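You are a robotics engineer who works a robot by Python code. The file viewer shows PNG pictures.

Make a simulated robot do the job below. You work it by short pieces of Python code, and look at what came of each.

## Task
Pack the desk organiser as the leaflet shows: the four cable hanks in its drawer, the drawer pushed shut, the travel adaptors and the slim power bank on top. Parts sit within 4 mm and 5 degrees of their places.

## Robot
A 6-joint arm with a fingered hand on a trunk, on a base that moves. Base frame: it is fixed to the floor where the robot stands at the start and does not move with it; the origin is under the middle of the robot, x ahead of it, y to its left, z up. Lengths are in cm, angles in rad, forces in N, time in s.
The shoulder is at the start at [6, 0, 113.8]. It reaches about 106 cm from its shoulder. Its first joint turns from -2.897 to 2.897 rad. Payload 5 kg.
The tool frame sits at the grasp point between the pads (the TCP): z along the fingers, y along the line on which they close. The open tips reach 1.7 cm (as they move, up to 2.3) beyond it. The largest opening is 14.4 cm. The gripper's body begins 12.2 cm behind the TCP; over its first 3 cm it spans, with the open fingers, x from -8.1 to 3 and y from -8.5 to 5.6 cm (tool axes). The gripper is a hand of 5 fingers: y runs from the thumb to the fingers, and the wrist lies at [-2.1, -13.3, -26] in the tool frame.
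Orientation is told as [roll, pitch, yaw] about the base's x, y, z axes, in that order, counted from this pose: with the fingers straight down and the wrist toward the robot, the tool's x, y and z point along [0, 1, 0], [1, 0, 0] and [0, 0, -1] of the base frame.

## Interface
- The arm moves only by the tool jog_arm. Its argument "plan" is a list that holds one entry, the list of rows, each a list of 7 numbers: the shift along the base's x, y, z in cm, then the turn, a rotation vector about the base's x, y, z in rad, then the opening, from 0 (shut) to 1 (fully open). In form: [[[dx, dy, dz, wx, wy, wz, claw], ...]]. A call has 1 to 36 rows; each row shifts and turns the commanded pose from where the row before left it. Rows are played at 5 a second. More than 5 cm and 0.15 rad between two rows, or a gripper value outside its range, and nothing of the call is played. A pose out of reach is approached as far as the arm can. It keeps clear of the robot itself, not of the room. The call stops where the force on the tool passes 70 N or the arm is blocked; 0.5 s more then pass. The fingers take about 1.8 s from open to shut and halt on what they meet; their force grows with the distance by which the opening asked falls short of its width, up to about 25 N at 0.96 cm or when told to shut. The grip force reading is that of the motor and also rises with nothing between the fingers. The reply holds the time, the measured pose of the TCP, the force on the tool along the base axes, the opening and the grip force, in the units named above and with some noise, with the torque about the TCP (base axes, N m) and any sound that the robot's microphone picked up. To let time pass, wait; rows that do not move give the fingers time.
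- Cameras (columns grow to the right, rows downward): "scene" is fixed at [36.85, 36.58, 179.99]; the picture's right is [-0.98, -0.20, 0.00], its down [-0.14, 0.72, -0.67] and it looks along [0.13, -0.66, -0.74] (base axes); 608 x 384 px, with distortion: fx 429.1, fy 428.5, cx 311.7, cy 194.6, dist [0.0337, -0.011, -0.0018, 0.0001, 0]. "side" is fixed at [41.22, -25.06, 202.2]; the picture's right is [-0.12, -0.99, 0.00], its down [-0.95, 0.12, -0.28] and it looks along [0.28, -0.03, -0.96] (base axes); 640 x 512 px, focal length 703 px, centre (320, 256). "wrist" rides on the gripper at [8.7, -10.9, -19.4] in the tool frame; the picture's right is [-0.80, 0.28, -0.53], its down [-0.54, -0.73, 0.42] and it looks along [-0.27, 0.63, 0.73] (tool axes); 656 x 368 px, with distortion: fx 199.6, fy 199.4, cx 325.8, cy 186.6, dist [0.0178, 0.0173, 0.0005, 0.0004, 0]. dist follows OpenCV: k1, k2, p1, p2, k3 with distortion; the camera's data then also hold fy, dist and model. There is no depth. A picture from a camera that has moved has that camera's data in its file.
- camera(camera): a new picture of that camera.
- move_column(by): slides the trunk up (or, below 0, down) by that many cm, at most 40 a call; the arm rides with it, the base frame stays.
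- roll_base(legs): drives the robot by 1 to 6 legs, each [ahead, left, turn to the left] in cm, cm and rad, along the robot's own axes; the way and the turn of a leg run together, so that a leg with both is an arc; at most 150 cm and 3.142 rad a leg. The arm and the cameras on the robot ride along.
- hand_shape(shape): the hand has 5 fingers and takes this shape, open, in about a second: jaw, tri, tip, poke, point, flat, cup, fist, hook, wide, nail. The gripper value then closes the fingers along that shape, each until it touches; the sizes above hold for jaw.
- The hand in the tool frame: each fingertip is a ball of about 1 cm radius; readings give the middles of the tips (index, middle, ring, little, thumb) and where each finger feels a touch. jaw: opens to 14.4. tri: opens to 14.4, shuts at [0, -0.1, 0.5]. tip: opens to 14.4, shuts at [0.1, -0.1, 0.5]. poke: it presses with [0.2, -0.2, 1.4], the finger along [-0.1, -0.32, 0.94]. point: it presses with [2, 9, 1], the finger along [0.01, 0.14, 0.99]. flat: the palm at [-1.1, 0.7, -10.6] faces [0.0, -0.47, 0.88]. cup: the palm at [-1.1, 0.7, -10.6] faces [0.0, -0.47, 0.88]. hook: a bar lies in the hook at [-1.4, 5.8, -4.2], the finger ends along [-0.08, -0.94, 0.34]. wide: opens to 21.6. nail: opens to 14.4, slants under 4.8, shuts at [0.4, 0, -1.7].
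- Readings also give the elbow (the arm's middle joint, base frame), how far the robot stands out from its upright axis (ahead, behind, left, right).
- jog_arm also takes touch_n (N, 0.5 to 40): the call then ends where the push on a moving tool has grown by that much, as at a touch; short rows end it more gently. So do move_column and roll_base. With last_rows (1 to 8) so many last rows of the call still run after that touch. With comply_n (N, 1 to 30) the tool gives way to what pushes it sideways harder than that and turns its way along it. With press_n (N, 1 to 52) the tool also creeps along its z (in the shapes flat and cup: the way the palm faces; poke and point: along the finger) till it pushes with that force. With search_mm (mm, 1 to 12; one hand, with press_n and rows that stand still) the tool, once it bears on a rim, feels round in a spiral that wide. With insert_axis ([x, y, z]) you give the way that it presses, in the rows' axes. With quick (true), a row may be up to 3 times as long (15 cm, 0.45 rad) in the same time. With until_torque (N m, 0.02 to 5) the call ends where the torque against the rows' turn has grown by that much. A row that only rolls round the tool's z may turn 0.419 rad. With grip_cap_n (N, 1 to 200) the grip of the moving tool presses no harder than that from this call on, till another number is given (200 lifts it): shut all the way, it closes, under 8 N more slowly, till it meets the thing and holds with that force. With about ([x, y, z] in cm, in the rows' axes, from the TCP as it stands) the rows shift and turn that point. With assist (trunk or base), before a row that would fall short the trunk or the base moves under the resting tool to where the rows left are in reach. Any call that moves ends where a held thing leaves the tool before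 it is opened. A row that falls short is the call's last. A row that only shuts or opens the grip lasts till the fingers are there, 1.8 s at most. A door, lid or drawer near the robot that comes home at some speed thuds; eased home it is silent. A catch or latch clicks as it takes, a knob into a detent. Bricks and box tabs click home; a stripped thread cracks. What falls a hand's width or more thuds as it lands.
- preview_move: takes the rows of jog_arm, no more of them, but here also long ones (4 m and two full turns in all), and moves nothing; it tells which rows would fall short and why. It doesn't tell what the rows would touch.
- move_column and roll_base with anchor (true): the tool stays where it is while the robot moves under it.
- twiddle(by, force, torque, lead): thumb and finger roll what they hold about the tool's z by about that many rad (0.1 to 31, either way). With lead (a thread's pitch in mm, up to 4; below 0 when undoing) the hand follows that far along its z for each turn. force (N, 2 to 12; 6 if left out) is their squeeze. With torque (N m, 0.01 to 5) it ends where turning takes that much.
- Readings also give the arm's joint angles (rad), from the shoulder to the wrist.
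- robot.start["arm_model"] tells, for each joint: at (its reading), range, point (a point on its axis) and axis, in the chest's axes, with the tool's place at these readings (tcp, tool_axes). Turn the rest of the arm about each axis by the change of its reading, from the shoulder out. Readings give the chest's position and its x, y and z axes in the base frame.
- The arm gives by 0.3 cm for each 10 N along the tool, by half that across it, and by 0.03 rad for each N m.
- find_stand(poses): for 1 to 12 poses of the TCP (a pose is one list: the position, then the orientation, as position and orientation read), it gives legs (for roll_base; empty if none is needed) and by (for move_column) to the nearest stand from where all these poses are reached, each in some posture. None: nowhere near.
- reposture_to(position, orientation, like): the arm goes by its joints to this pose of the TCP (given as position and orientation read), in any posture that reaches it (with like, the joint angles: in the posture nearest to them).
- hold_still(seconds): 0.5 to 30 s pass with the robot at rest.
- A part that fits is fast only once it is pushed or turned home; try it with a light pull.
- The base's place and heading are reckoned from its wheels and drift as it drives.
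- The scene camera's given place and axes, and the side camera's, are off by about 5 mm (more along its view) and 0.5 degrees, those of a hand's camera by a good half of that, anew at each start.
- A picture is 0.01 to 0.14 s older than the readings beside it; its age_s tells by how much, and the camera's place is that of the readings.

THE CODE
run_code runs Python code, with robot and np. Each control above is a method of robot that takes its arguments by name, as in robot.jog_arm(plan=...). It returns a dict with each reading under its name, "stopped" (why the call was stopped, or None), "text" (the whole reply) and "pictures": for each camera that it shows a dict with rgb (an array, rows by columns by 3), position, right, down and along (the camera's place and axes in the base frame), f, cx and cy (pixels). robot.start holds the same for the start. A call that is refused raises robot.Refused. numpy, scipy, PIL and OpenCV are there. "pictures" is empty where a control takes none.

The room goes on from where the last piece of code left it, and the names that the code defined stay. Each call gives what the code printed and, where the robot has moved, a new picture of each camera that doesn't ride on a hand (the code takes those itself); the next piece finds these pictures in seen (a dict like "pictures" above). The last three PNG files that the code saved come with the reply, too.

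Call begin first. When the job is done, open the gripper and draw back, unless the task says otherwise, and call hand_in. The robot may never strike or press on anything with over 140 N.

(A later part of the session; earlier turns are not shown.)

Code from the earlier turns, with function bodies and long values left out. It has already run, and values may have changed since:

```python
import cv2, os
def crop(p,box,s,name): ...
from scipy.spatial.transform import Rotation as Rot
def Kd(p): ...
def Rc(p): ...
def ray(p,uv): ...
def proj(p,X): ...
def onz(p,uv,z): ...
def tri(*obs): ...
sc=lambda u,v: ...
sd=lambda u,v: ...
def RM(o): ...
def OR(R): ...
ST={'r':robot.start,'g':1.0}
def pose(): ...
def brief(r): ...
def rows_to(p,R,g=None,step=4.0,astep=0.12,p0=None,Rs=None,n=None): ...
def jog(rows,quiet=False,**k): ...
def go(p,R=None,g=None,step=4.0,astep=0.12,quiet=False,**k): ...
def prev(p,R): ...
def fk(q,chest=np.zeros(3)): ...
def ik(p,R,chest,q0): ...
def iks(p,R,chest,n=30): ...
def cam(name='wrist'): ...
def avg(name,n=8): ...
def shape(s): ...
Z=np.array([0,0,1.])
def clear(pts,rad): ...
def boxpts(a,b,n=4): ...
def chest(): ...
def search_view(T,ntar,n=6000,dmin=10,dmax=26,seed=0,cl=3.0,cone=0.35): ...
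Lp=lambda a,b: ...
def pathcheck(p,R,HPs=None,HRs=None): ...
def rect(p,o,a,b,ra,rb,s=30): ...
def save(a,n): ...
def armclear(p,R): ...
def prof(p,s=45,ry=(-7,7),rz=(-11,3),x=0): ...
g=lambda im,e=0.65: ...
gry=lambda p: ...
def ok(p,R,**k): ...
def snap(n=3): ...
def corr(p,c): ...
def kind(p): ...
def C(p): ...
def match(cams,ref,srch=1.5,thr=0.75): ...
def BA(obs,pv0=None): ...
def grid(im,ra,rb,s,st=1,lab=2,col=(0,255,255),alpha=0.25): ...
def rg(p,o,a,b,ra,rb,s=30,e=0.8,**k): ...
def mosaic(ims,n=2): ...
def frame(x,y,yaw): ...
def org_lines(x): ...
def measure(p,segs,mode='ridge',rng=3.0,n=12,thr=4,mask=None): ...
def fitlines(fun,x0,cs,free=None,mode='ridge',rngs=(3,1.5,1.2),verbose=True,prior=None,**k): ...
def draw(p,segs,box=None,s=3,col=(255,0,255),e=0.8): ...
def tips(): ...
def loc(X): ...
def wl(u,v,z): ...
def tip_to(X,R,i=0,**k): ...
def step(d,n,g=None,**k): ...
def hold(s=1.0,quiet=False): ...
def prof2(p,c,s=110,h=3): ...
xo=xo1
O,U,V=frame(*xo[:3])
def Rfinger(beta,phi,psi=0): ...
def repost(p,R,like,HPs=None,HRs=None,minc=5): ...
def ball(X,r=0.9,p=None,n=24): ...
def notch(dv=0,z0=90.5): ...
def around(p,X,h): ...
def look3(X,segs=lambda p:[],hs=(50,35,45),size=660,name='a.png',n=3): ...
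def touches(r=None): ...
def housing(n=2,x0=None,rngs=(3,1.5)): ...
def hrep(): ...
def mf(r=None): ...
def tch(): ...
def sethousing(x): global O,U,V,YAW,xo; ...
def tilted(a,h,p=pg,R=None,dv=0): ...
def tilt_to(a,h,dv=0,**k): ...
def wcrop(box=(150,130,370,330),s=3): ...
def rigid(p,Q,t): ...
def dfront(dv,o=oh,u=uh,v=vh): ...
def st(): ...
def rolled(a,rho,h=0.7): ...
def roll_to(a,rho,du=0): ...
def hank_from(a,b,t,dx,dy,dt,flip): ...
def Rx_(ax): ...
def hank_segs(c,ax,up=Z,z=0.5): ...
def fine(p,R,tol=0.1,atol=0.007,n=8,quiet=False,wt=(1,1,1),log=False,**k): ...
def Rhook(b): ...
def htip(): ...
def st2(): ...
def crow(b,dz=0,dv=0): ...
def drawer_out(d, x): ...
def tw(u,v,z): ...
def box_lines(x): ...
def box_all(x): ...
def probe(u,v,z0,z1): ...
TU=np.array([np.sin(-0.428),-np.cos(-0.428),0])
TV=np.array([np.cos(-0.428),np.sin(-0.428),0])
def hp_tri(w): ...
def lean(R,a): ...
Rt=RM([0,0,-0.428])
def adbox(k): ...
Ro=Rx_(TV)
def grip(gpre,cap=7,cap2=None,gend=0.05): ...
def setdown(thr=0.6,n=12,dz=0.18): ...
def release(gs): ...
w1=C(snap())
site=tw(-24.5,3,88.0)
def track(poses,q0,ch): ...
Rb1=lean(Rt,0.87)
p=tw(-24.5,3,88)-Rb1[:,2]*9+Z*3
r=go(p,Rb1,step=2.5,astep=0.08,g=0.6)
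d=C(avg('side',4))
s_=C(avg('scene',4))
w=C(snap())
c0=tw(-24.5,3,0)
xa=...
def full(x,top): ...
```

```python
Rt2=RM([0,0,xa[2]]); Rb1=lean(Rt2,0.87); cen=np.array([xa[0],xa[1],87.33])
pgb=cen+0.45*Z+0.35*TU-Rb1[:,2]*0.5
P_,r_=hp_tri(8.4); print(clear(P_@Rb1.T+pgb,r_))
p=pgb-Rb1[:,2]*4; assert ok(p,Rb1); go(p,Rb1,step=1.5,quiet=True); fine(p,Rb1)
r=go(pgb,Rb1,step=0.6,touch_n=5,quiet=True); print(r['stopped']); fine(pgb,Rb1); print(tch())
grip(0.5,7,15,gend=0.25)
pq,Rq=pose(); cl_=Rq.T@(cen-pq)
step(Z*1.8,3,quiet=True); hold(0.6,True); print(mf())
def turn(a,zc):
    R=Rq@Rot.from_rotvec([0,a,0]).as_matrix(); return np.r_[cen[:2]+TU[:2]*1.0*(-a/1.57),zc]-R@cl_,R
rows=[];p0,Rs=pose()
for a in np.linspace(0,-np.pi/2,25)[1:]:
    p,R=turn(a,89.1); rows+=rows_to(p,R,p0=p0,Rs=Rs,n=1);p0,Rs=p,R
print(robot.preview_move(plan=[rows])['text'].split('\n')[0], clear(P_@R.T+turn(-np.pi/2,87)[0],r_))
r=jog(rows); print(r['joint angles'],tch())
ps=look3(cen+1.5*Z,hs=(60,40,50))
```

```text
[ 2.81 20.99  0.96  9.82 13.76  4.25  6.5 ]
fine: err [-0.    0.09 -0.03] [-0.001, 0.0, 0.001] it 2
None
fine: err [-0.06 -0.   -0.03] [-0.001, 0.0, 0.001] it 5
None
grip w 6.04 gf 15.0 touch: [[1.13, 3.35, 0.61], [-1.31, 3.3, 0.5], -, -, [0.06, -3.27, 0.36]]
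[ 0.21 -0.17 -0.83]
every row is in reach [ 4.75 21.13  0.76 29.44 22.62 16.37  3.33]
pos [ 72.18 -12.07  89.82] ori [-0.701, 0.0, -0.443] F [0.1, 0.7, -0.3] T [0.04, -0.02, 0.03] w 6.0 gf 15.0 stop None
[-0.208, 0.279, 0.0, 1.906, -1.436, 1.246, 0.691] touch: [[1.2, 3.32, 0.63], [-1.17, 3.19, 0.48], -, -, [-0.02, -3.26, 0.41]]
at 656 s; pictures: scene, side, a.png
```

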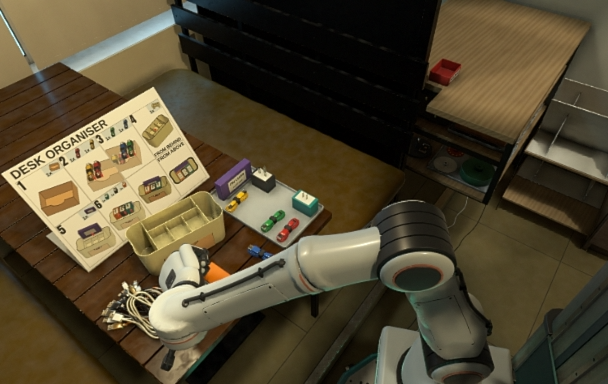

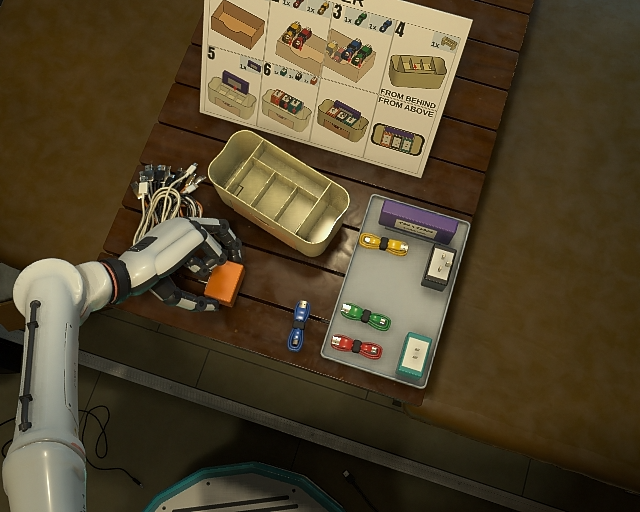

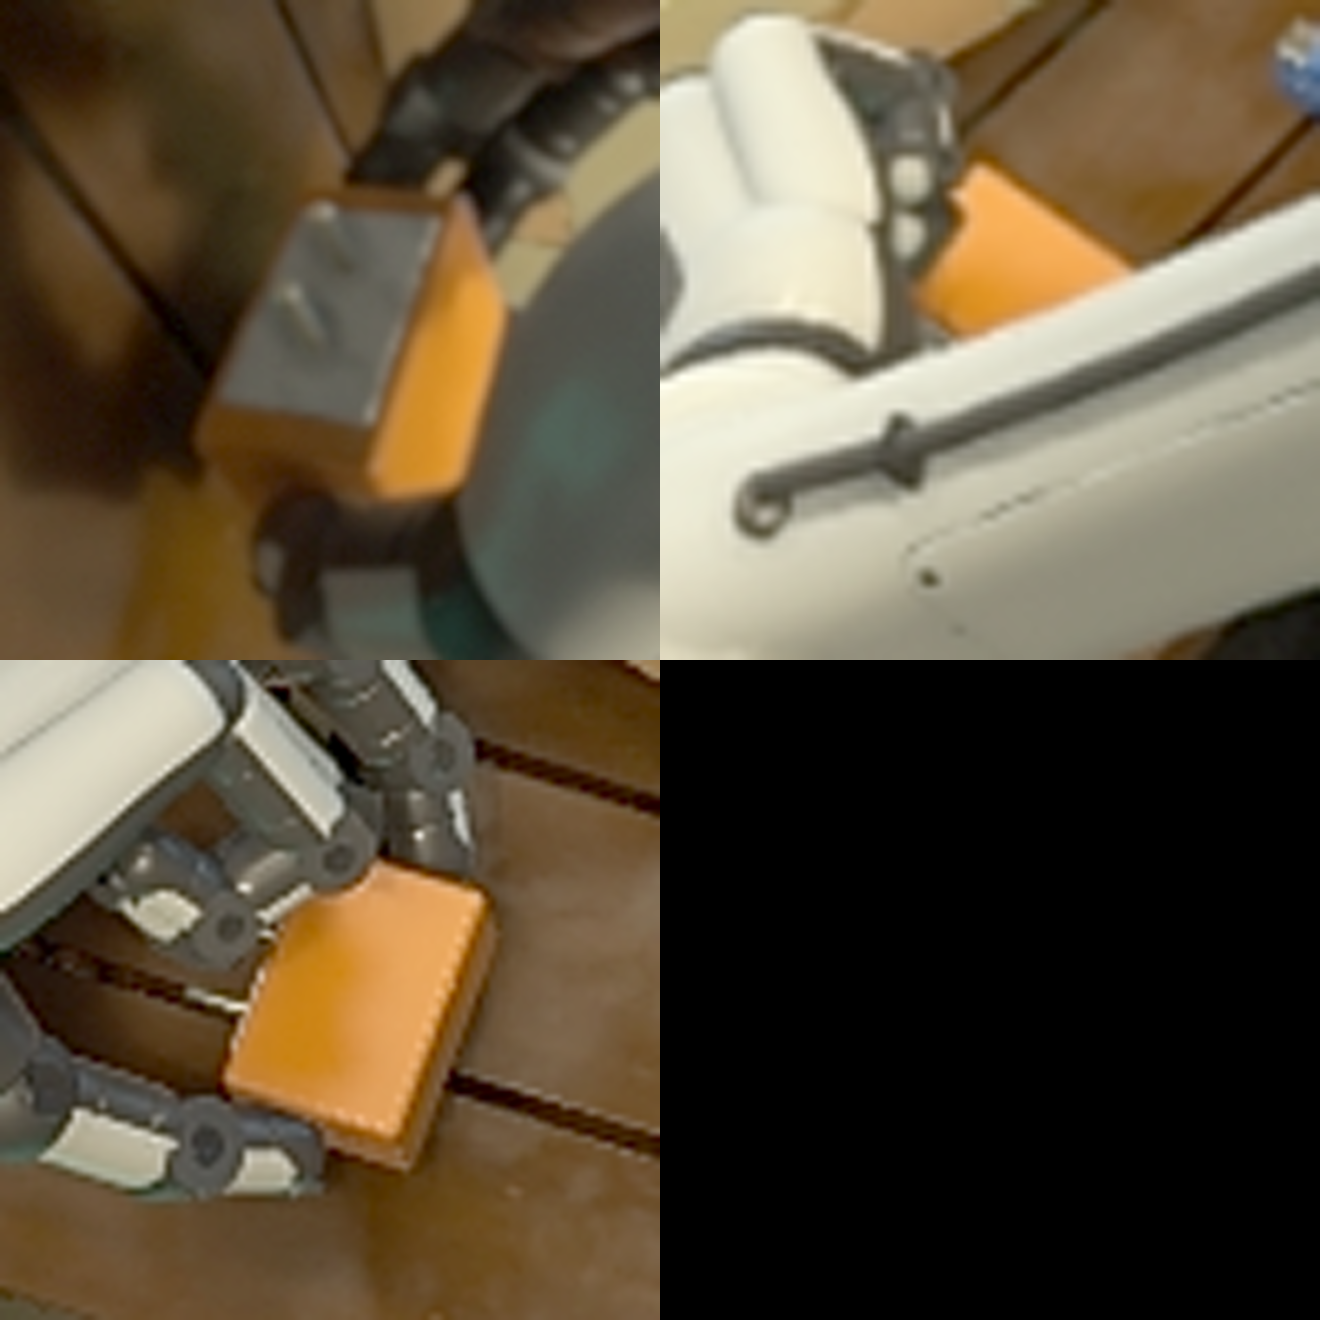

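```python
p,R=turn(-np.pi/2,87.6); go(p,R,step=0.6,quiet=True)
setdown(); pp,RR=pose(); cen2=pp+RR@cl_; print(cen2)
release([0.48,0.52,0.6])
step(Z*3,3,quiet=True)
B0=0.35; Rb2=lean(Rt2,B0); cen2[2]=86.95
pg2=cen2+0.45*Z+0.45*TU-Rb2[:,2]*0.5
p=pg2+Z*3; assert ok(p,Rb2,astep=0.07); go(p,Rb2,step=1.0,astep=0.07,quiet=True); fine(p,Rb2)
def obox(c,n,l):
    # c body centre, n pin direction, l long axis
    s=np.cross(n,l); P_=lambda i,j,k:c+l*3.28*i+s*1.95*j+n*2.33*k; out=[]
    for a,b in [(1,1),(1,-1),(-1,1),(-1,-1)]: out+=[(P_(-1,a,b),P_(1,a,b)),(P_(a,-1,b),P_(a,1,b)),(P_(a,b,-1),P_(a,b,1))]
    for i in(-1,1): out.append((c+l*0.95*i+n*2.33,c+l*0.95*i+n*4.28))
    return out
ps=look3(cen2,lambda p:obox(cen2,Rt2[:,0],Rt2[:,1]),hs=(60,35,45))
```

```text
down at [ 71.9  -11.82  87.93] F0 -1.43 F [ 0.27 -0.31 -0.32] 2
[ 71.57 -12.58  87.12]
released 8.42 None
fine: err [-0.01 -0.06 -0.01] [0.001, 0.004, 0.001] it 6
at 672 s; pictures: scene, side, a.png
```

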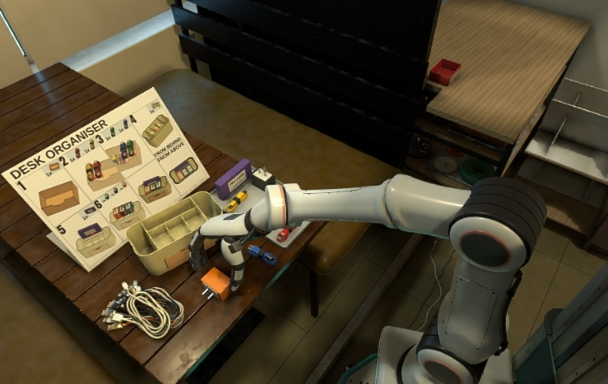

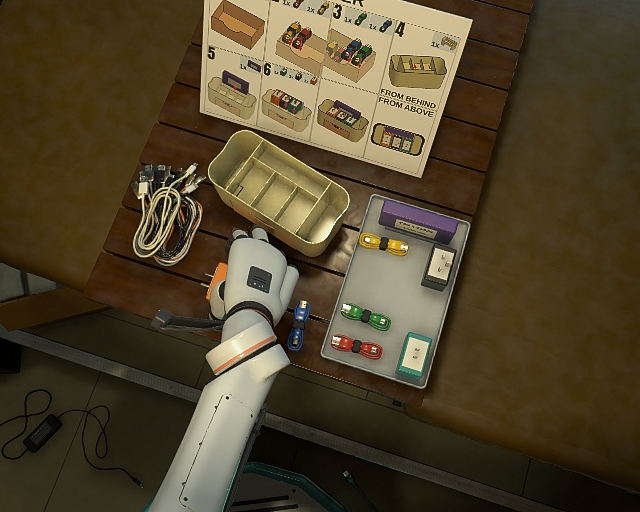

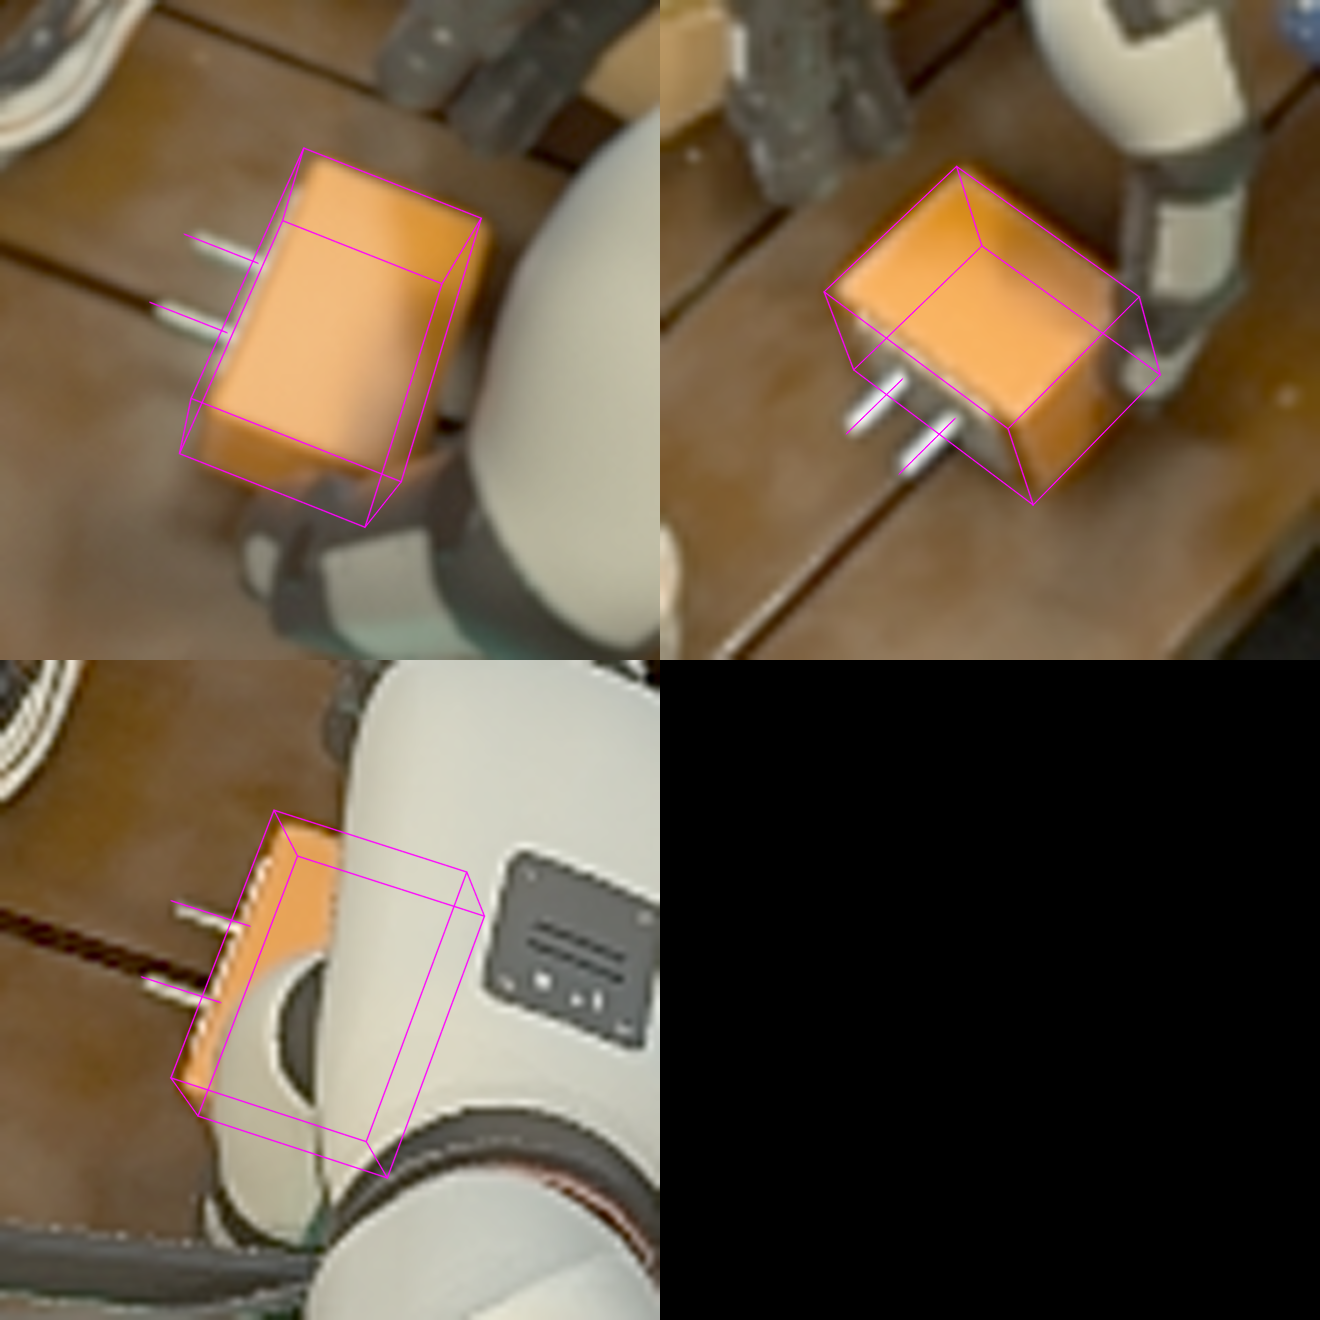

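```python
cen2=cen2+0.1*TU-0.08*TV; pg2=cen2+0.45*Z+0.45*TU-Rb2[:,2]*0.5
r=go(pg2,Rb2,step=0.6,touch_n=5,quiet=True); print(r['stopped']); fine(pg2,Rb2); print(tch())
grip(0.5,7,24,gend=0.2)
pq,Rq=pose(); OC=Rq.T@(cen2-pq); OC[1]=0; ON=Rq.T@Rt2[:,0]; OL=Rq.T@Rt2[:,1]; PIN=OC+ON*4.28; print(OC,ON,PIN)
step(Z*10,5,quiet=True)
x,d=housing(4); sethousing(x); print(xo[:3])
Rh=Rx_(V)
p=wl(0,-6,97)-Rh@PIN; assert ok(p,Rh,astep=0.08); r=go(p,Rh,step=2,astep=0.08,quiet=True); print(r['joint angles'])
P_,r_=hp_tri(6.6); print(clear(P_@Rh.T+wl(0,1.2,88.8)-Rh@PIN,r_))
p=wl(0,-1.2,89.9)-Rh@PIN; assert ok(p,Rh); go(p-V*1.5,Rh,step=1.5,quiet=True); fine(p,Rh)
def ptip(): p,R=pose(); return loc(p+R@PIN)
def oheld(): p,R=pose(); return obox(p+R@OC,R@ON,R@OL)
print(ptip())
ps=look3(wl(0,-2.5,90),lambda p:oheld()+notch(),hs=(60,35,55))
```

```text
None
fine: err [-0.02 -0.    0.01] [0.003, -0.003, -0.0] it 6
None
grip w 5.84 gf 24.3 touch: [[1.3, 3.22, 0.6], [-1.27, 3.22, 0.63], -, -, [-0.03, -3.41, 0.38]]
[0.27 0.   1.08] [ 0.94 -0.    0.35] [ 4.28 -0.    2.56]
[ 81.1  -19.72  -0.71]
[-0.024, 0.518, 0.0, 1.196, -1.37, 2.358, 1.391]
[ 0.78 16.7   4.86 22.24 14.91 10.98  5.43]
fine: err [-0.19  0.02  0.07] [-0.0, -0.004, -0.002] it 8
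[ 0.11 -1.35 89.98]
at 694 s; pictures: scene, side, a.png
```

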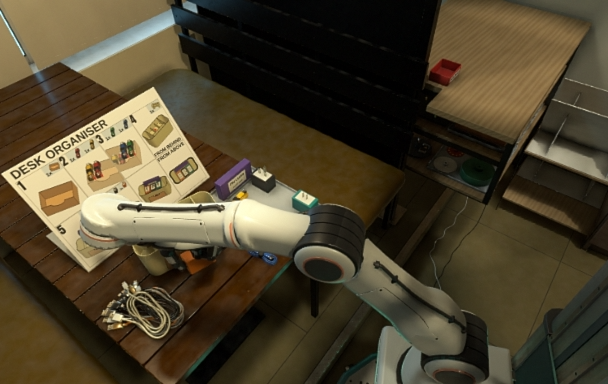

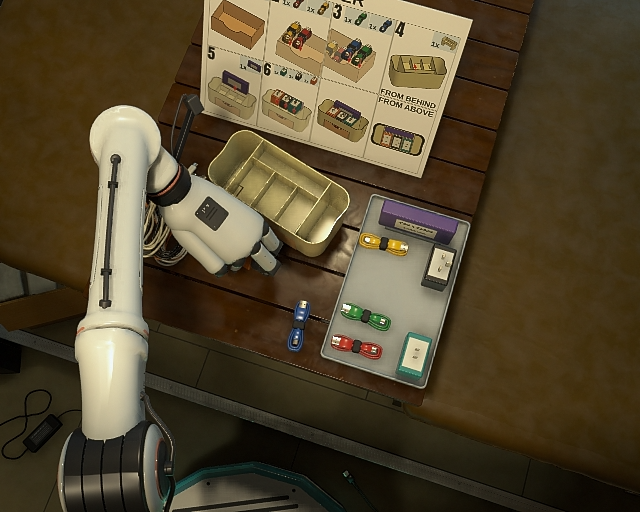

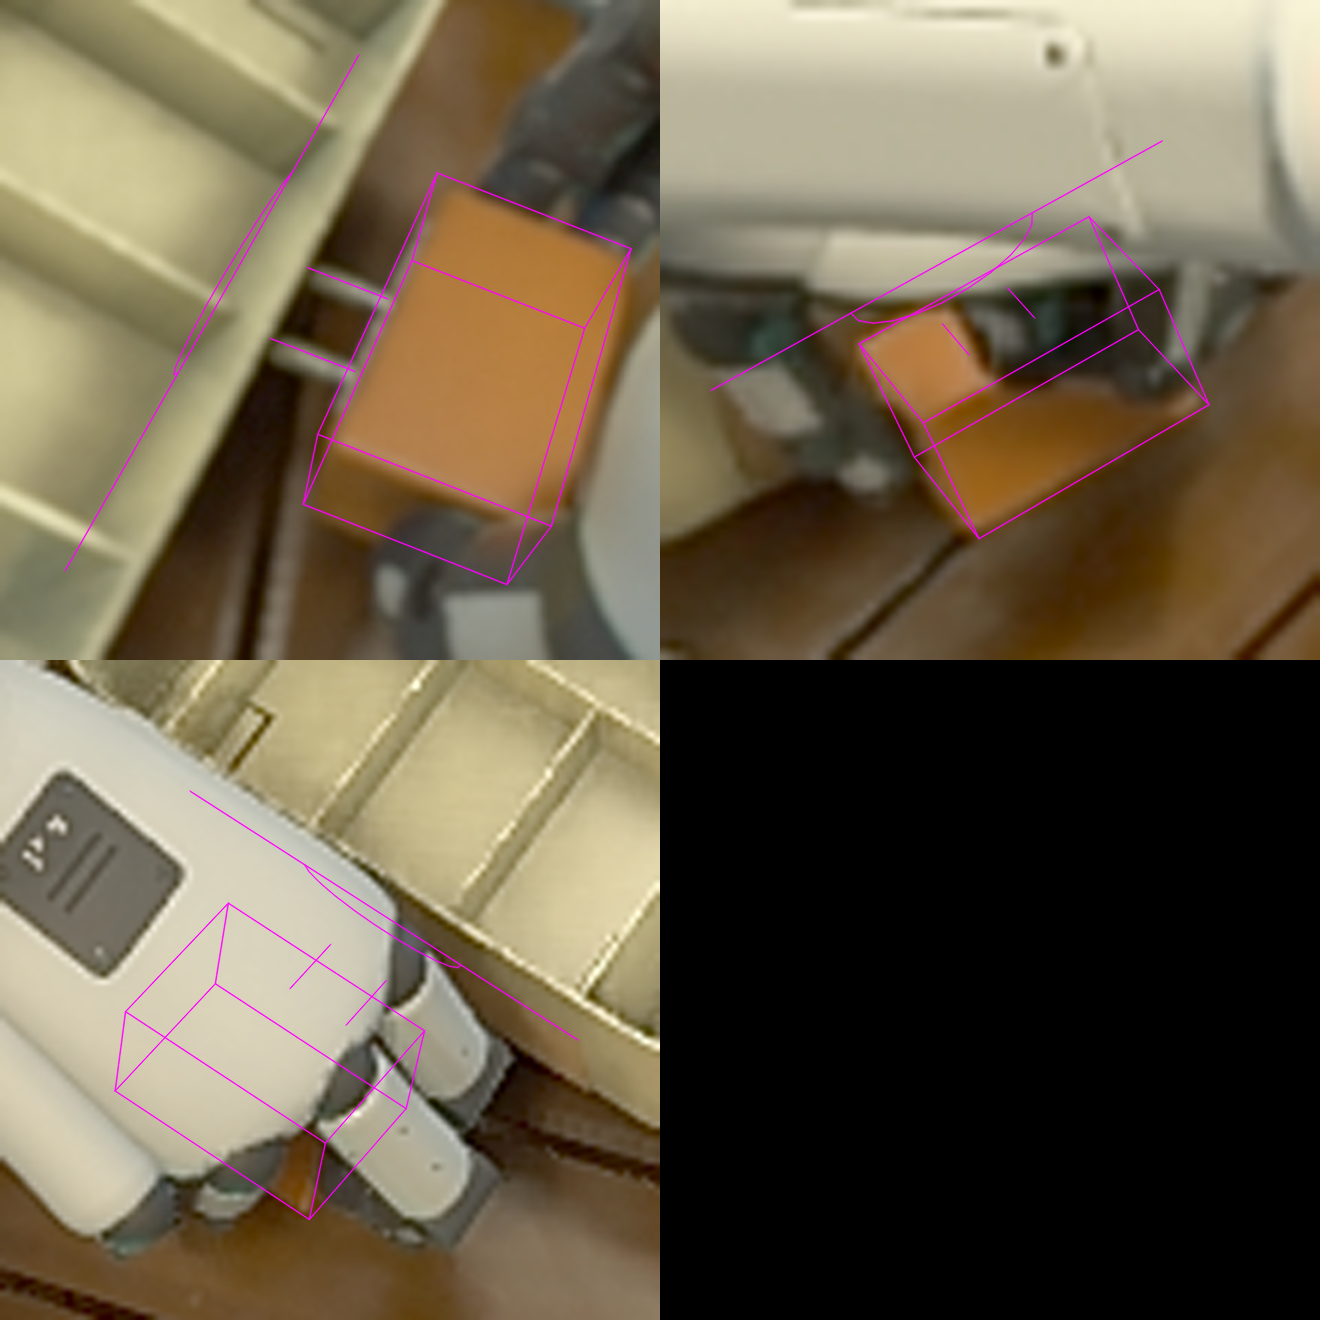

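```python
import inspect
print(pose()); print(ptip()); print(ST)
```

```text
(array([ 76.74, -16.15,  92.52]), array([[ 0.76, -0.65,  0.  ],
       [-0.65, -0.76, -0.  ],
       [ 0.  , -0.  , -1.  ]]))
[ 0.12 -1.34 89.97]
{'r': {'stopped': None, 'text': 'clock: 694.2\nposition: [76.74, -16.15, 92.52]\norientation: [0.003, 0.002, -2.279]\nft_force: [-0.7, 0.0, -0.5]\nmean force: [0.04, -0.1, -0.78]\nwrist_torque: [-0.01, -0.01, -0.02]\nwidth: 5.84\ngrip_force: 24.2\nshape: tri\nfingertips: [[1.32, 4.02, 0.6], [-1.22, 3.94, 0.58], [-3.63, -0.63, -9.29], [-5.28, -0.69, -10.04], [0.05, -4.13, 0.37]]\ntouch: [[1.3, 3.24, 0.61], [-1.21, 3.25, 0.58], -, -, [0.14, -3.45, 0.38]]\njoint angles: [0.028, 0.658, 0.0, 1.15, -1.26, 2.178, 1.506]\nelbow: [43.09, -3.67, 124.16]\ntrunk travel left (down, up): [-39.7, 19.3]\nrobot x, y, heading: [11.98, -2.66, 0.0]\nstands out: [81.3, 31.9, 31.9, 31.9]\nchest position: [12.24, -2.93, 98.81]\nchest axes: [[1.0, 0.0022, -0.0015], [-0.0022, 1.0, -0.0002], [0.0015, 0.0002, 1.0]]', 'clock': 694.2, 'position': [76.74, -16.15, 92.52], 'orientation': [0.003, 0.002, -2.279], 'ft_force': [-0.7, 0.0, -0.5], 'mean force': [0.04, -0.1, -0.78], 'wrist_torque': [-0.01, -0.01, -0.02], 'width': 5.84, 'grip_force': 24.2, 'shape': 'tri', 'fingertips': [[1.32, 4.02, 0.6], [-1.22, 3.94, 0.58], [-3.63, -0.63, -9.29], [-5.28, -0.69, -10.04], [0.05, -4.13, 0.37]], 'touch': [[1.3, 3.24, 0.61], [-1.21, 3.25, 0.58], None, None, [0.14, -3.45, 0.38]], 'joint angles': [0.028, 0.658, 0.0, 1.15, -1.26, 2.178, 1.506], 'elbow': [43.09, -3.67, 124.16], 'trunk travel left (down, up)': [-39.7, 19.3], 'robot x, y, heading': [11.98, -2.66, 0.0], 'stands out': [81.3, 31.9, 31.9, 31.9], 'chest position': [12.24, -2.93, 98.81], 'chest axes': [[1.0, 0.0022, -0.0015], [-0.0022, 1.0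, -0.0002], [0.0015, 0.0002, 1.0]], 'pictures': {}}, 'g': 0.2}
at 694 s; pictures: none, as the robot has not moved
```

```python
print(hrep())
ps=look3(wl(0,-1,89.7),segs=lambda p:oheld()+notch(),hs=(70,40,50))
save(ps[1]['rgb'],'s.png'); save(ps[0]['rgb'],'w.png')
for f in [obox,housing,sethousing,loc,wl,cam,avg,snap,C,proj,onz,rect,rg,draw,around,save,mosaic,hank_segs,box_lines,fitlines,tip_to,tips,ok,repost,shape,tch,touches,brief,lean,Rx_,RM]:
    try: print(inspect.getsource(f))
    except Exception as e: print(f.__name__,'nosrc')
```

```text
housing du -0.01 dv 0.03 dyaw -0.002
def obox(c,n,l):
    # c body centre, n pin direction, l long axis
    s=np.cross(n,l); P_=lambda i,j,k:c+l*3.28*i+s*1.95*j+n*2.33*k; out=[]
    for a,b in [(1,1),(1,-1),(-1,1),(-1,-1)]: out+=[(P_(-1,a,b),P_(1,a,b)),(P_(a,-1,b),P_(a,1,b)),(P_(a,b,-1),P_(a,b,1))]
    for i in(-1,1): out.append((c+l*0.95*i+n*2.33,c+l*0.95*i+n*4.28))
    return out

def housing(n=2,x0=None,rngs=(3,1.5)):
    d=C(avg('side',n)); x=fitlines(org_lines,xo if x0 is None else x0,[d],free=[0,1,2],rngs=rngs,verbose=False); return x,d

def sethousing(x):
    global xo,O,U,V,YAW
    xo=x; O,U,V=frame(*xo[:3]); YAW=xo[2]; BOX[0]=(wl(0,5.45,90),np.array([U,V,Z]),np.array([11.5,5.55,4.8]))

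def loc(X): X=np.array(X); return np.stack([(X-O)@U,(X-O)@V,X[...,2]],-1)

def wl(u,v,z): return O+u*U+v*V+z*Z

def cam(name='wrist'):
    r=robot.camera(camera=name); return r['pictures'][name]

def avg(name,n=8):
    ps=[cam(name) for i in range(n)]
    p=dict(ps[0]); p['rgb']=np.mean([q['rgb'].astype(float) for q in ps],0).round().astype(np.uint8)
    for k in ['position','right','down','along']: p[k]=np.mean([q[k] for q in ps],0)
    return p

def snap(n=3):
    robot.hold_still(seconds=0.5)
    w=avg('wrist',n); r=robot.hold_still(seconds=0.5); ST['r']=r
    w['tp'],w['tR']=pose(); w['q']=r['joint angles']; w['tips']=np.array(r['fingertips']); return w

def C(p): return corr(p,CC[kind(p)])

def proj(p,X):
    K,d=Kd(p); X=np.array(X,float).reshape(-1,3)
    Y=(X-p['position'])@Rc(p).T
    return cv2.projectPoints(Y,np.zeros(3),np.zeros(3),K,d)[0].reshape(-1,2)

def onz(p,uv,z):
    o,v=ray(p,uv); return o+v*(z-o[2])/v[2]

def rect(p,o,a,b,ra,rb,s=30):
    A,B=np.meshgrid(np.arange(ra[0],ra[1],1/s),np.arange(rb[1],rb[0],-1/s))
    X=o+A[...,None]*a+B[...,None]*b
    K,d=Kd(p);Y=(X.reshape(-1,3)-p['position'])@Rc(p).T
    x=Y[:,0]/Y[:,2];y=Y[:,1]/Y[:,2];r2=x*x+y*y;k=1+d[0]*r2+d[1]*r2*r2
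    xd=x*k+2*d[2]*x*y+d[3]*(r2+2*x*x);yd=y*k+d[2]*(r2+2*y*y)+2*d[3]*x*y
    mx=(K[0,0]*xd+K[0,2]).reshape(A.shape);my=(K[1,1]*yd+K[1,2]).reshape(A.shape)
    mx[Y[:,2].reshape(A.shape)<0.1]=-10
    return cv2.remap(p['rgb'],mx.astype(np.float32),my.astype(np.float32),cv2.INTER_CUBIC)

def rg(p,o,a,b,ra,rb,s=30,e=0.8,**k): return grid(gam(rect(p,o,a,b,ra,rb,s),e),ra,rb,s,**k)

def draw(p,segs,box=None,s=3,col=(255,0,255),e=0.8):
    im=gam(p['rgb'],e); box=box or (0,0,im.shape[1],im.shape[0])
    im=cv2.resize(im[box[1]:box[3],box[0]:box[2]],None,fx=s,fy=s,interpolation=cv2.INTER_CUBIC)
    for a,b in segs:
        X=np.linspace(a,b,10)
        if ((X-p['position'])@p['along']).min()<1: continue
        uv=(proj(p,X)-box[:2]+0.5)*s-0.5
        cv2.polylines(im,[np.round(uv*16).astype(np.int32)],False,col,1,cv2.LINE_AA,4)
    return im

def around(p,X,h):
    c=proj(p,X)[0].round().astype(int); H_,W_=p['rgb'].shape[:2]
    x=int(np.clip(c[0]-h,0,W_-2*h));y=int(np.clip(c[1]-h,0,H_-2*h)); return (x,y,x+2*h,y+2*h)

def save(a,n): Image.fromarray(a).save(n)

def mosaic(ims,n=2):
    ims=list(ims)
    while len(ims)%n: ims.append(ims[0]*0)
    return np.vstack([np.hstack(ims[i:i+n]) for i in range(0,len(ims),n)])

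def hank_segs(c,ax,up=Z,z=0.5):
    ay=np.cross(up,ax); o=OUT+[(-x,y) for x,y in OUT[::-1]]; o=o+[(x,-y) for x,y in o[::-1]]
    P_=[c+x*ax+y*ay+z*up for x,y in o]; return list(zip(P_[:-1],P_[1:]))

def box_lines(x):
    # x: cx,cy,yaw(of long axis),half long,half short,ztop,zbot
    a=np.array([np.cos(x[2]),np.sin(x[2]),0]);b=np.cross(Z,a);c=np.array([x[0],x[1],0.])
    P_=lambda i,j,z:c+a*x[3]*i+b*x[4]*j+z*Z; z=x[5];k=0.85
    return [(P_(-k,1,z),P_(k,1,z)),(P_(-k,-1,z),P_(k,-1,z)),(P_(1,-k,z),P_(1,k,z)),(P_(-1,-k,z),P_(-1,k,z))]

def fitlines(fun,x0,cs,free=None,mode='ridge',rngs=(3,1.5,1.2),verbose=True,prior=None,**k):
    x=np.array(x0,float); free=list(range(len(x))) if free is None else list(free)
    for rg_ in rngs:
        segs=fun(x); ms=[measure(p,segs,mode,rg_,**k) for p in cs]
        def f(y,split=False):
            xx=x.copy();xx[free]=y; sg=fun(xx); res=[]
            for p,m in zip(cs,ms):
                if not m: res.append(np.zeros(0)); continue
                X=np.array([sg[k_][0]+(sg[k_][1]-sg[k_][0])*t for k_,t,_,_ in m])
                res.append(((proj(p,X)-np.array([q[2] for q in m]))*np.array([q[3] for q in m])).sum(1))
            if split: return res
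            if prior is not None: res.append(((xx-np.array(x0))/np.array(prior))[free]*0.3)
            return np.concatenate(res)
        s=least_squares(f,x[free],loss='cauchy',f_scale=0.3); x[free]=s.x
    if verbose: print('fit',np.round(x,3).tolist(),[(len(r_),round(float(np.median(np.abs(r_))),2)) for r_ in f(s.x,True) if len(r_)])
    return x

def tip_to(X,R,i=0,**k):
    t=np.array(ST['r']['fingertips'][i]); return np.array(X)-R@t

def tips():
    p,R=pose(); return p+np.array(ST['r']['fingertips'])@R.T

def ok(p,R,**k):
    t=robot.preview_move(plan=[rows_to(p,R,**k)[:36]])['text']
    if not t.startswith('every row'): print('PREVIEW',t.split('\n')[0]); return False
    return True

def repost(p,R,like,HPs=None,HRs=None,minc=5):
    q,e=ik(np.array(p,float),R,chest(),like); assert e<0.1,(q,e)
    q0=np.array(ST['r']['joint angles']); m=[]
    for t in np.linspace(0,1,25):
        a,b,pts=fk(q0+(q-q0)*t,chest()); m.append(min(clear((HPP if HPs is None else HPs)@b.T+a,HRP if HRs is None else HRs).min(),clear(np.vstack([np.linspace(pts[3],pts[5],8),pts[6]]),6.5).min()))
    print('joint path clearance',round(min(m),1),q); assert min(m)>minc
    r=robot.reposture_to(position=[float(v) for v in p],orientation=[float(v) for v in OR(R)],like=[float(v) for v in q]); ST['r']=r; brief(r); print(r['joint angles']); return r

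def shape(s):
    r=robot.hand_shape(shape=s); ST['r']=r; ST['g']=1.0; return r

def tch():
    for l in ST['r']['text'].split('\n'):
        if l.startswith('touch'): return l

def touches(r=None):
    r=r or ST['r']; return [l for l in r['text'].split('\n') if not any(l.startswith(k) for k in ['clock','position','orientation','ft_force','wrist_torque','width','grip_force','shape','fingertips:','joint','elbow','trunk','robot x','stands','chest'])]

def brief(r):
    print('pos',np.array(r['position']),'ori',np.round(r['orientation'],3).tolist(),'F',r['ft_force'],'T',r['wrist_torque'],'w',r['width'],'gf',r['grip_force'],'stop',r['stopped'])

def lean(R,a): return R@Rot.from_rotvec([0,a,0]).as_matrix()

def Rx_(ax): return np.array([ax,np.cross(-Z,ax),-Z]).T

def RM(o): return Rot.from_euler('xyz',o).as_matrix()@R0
at 695 s; pictures: scene, side, a.png, s.png, w.png
```

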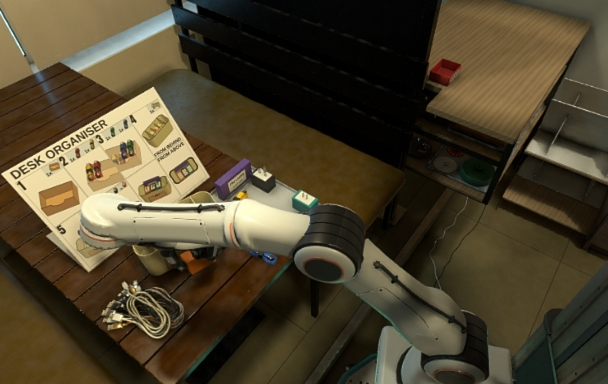

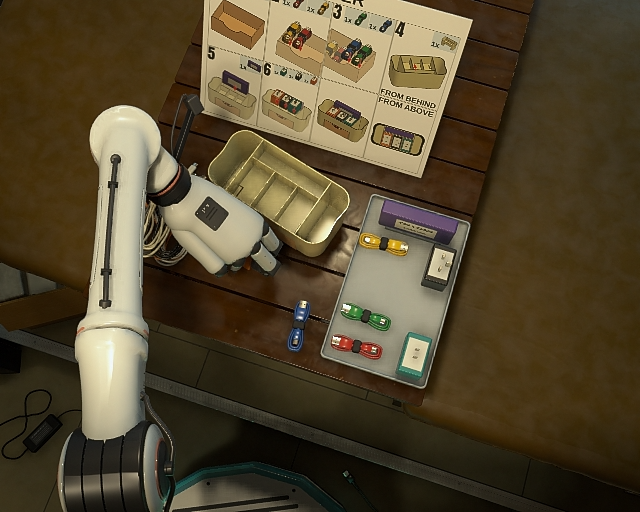

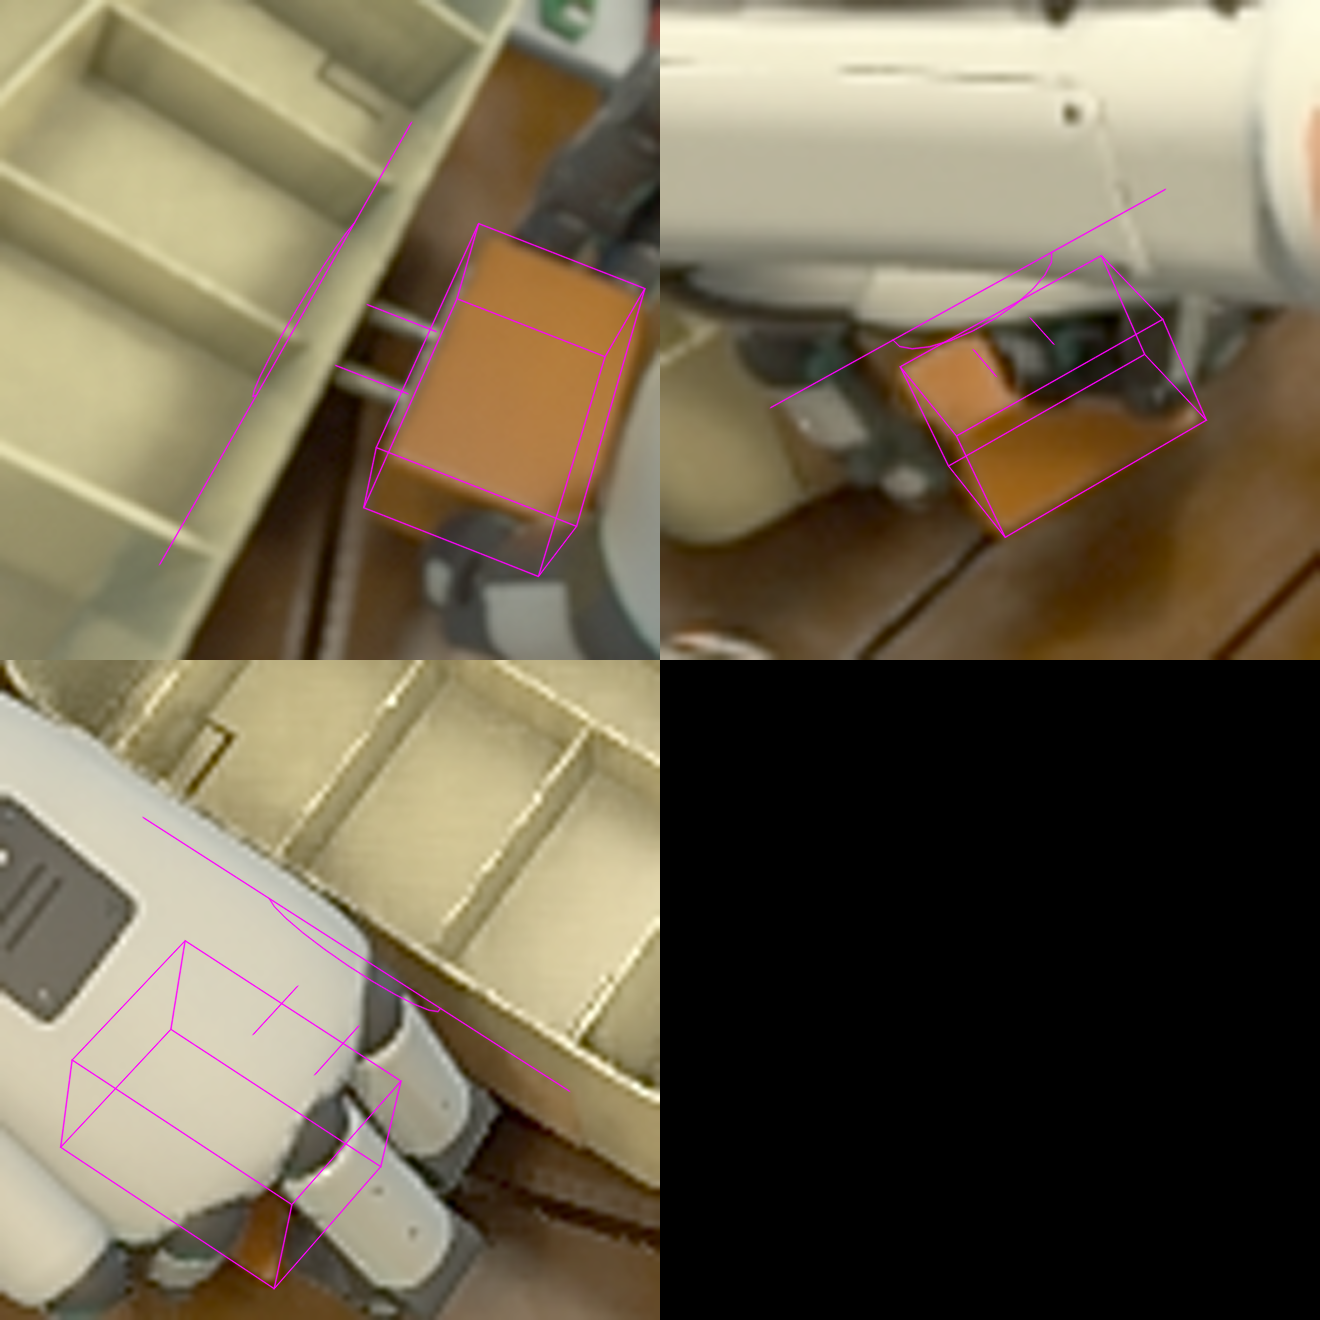

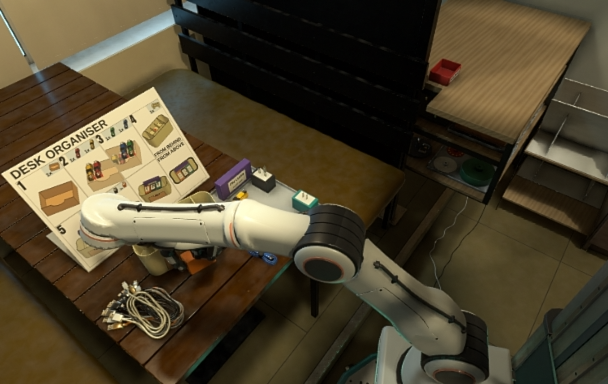

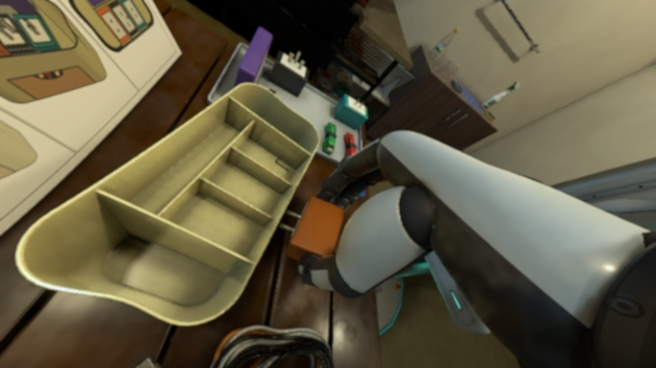

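```python
Rh=Rx_(V)
fine(wl(0.2,-0.7,89.65)-Rh@PIN,Rh,tol=0.08)
hold(1.0,True); F0=mf(); print(ptip(),F0)
for i in range(8):
    step(V*0.22,1,quiet=True); hold(0.6,True); print(ptip(),mf()-F0)
    if np.linalg.norm(mf()-F0)>0.6: break
print(hrep())
```

```text
fine: err [ 0.05  0.05 -0.02] [0.001, 0.001, -0.004] it 8
[ 0.14 -0.7  89.63] [ 0.01 -0.31 -0.7 ]
[ 0.23 -0.7  89.58] [0.26 0.38 0.14]
[ 0.23 -0.26 89.58] [-0.03  0.39 -0.02]
[ 0.14 -0.02 89.67] [ 0.27  0.21 -0.48]
[ 0.2   0.21 89.58] [ 0.25 -0.04  0.11]
[ 0.11  0.49 89.62] [ 0.1   0.51 -0.09]
[ 0.16  0.75 89.82] [ 0.13  0.25 -0.27]
[ 0.19  0.78 89.66] [ 0.06  0.27 -0.07]
[ 0.16  1.05 89.66] [ 0.01  0.39 -0.08]
housing du -0.01 dv -0.00 dyaw -0.001
at 710 s; pictures: scene, side
```

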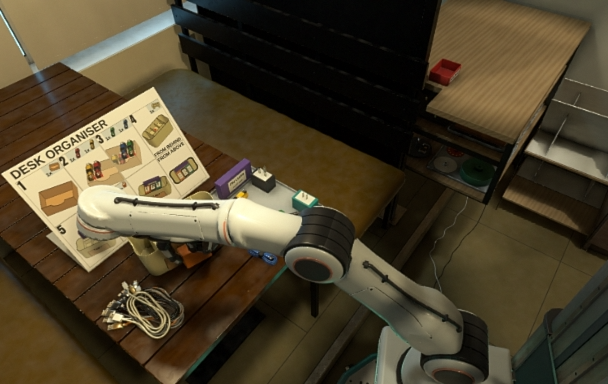

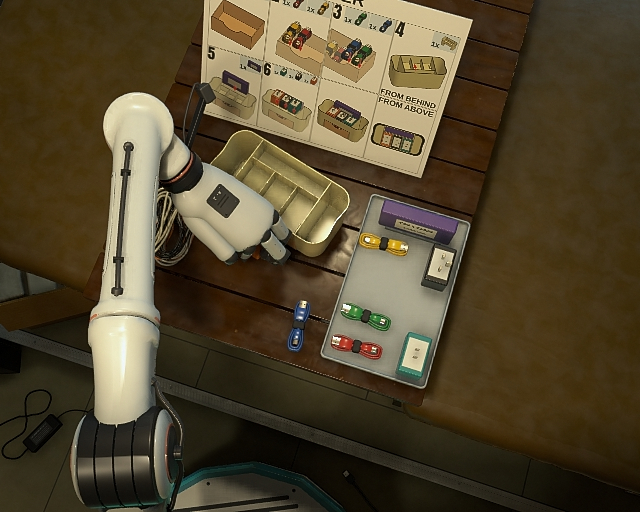

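```python
hold(2.0,True); F0=mf(); print(ptip(),F0)
for i in range(10):
    step(-Z*0.14,1,quiet=True); hold(0.7,True); print(ptip(),mf()-F0)
    if (mf()-F0)[2]>1.6: break
print(hrep())
ps=look3(wl(0,-1,89.7),segs=lambda p:oheld()+notch(),hs=(70,40,50))
```

```text
[ 0.16  1.05 89.66] [-0.15  0.13 -1.  ]
[ 0.11  0.92 89.55] [-0.1   0.24  0.06]
[ 0.1   1.12 89.41] [-0.08 -0.04  0.31]
[ 0.11  1.04 89.3 ] [0.21 0.14 0.01]
[ 0.06  1.07 89.1 ] [ 0.48 -0.13 -0.05]
[ 0.22  1.09 89.09] [ 0.43 -0.08  0.4 ]
[ 0.23  1.02 88.95] [0.28 0.18 0.63]
[ 0.07  1.06 88.81] [-0.09  0.33  1.72]
housing du -0.02 dv 0.03 dyaw -0.004
at 721 s; pictures: scene, side, a.png
```

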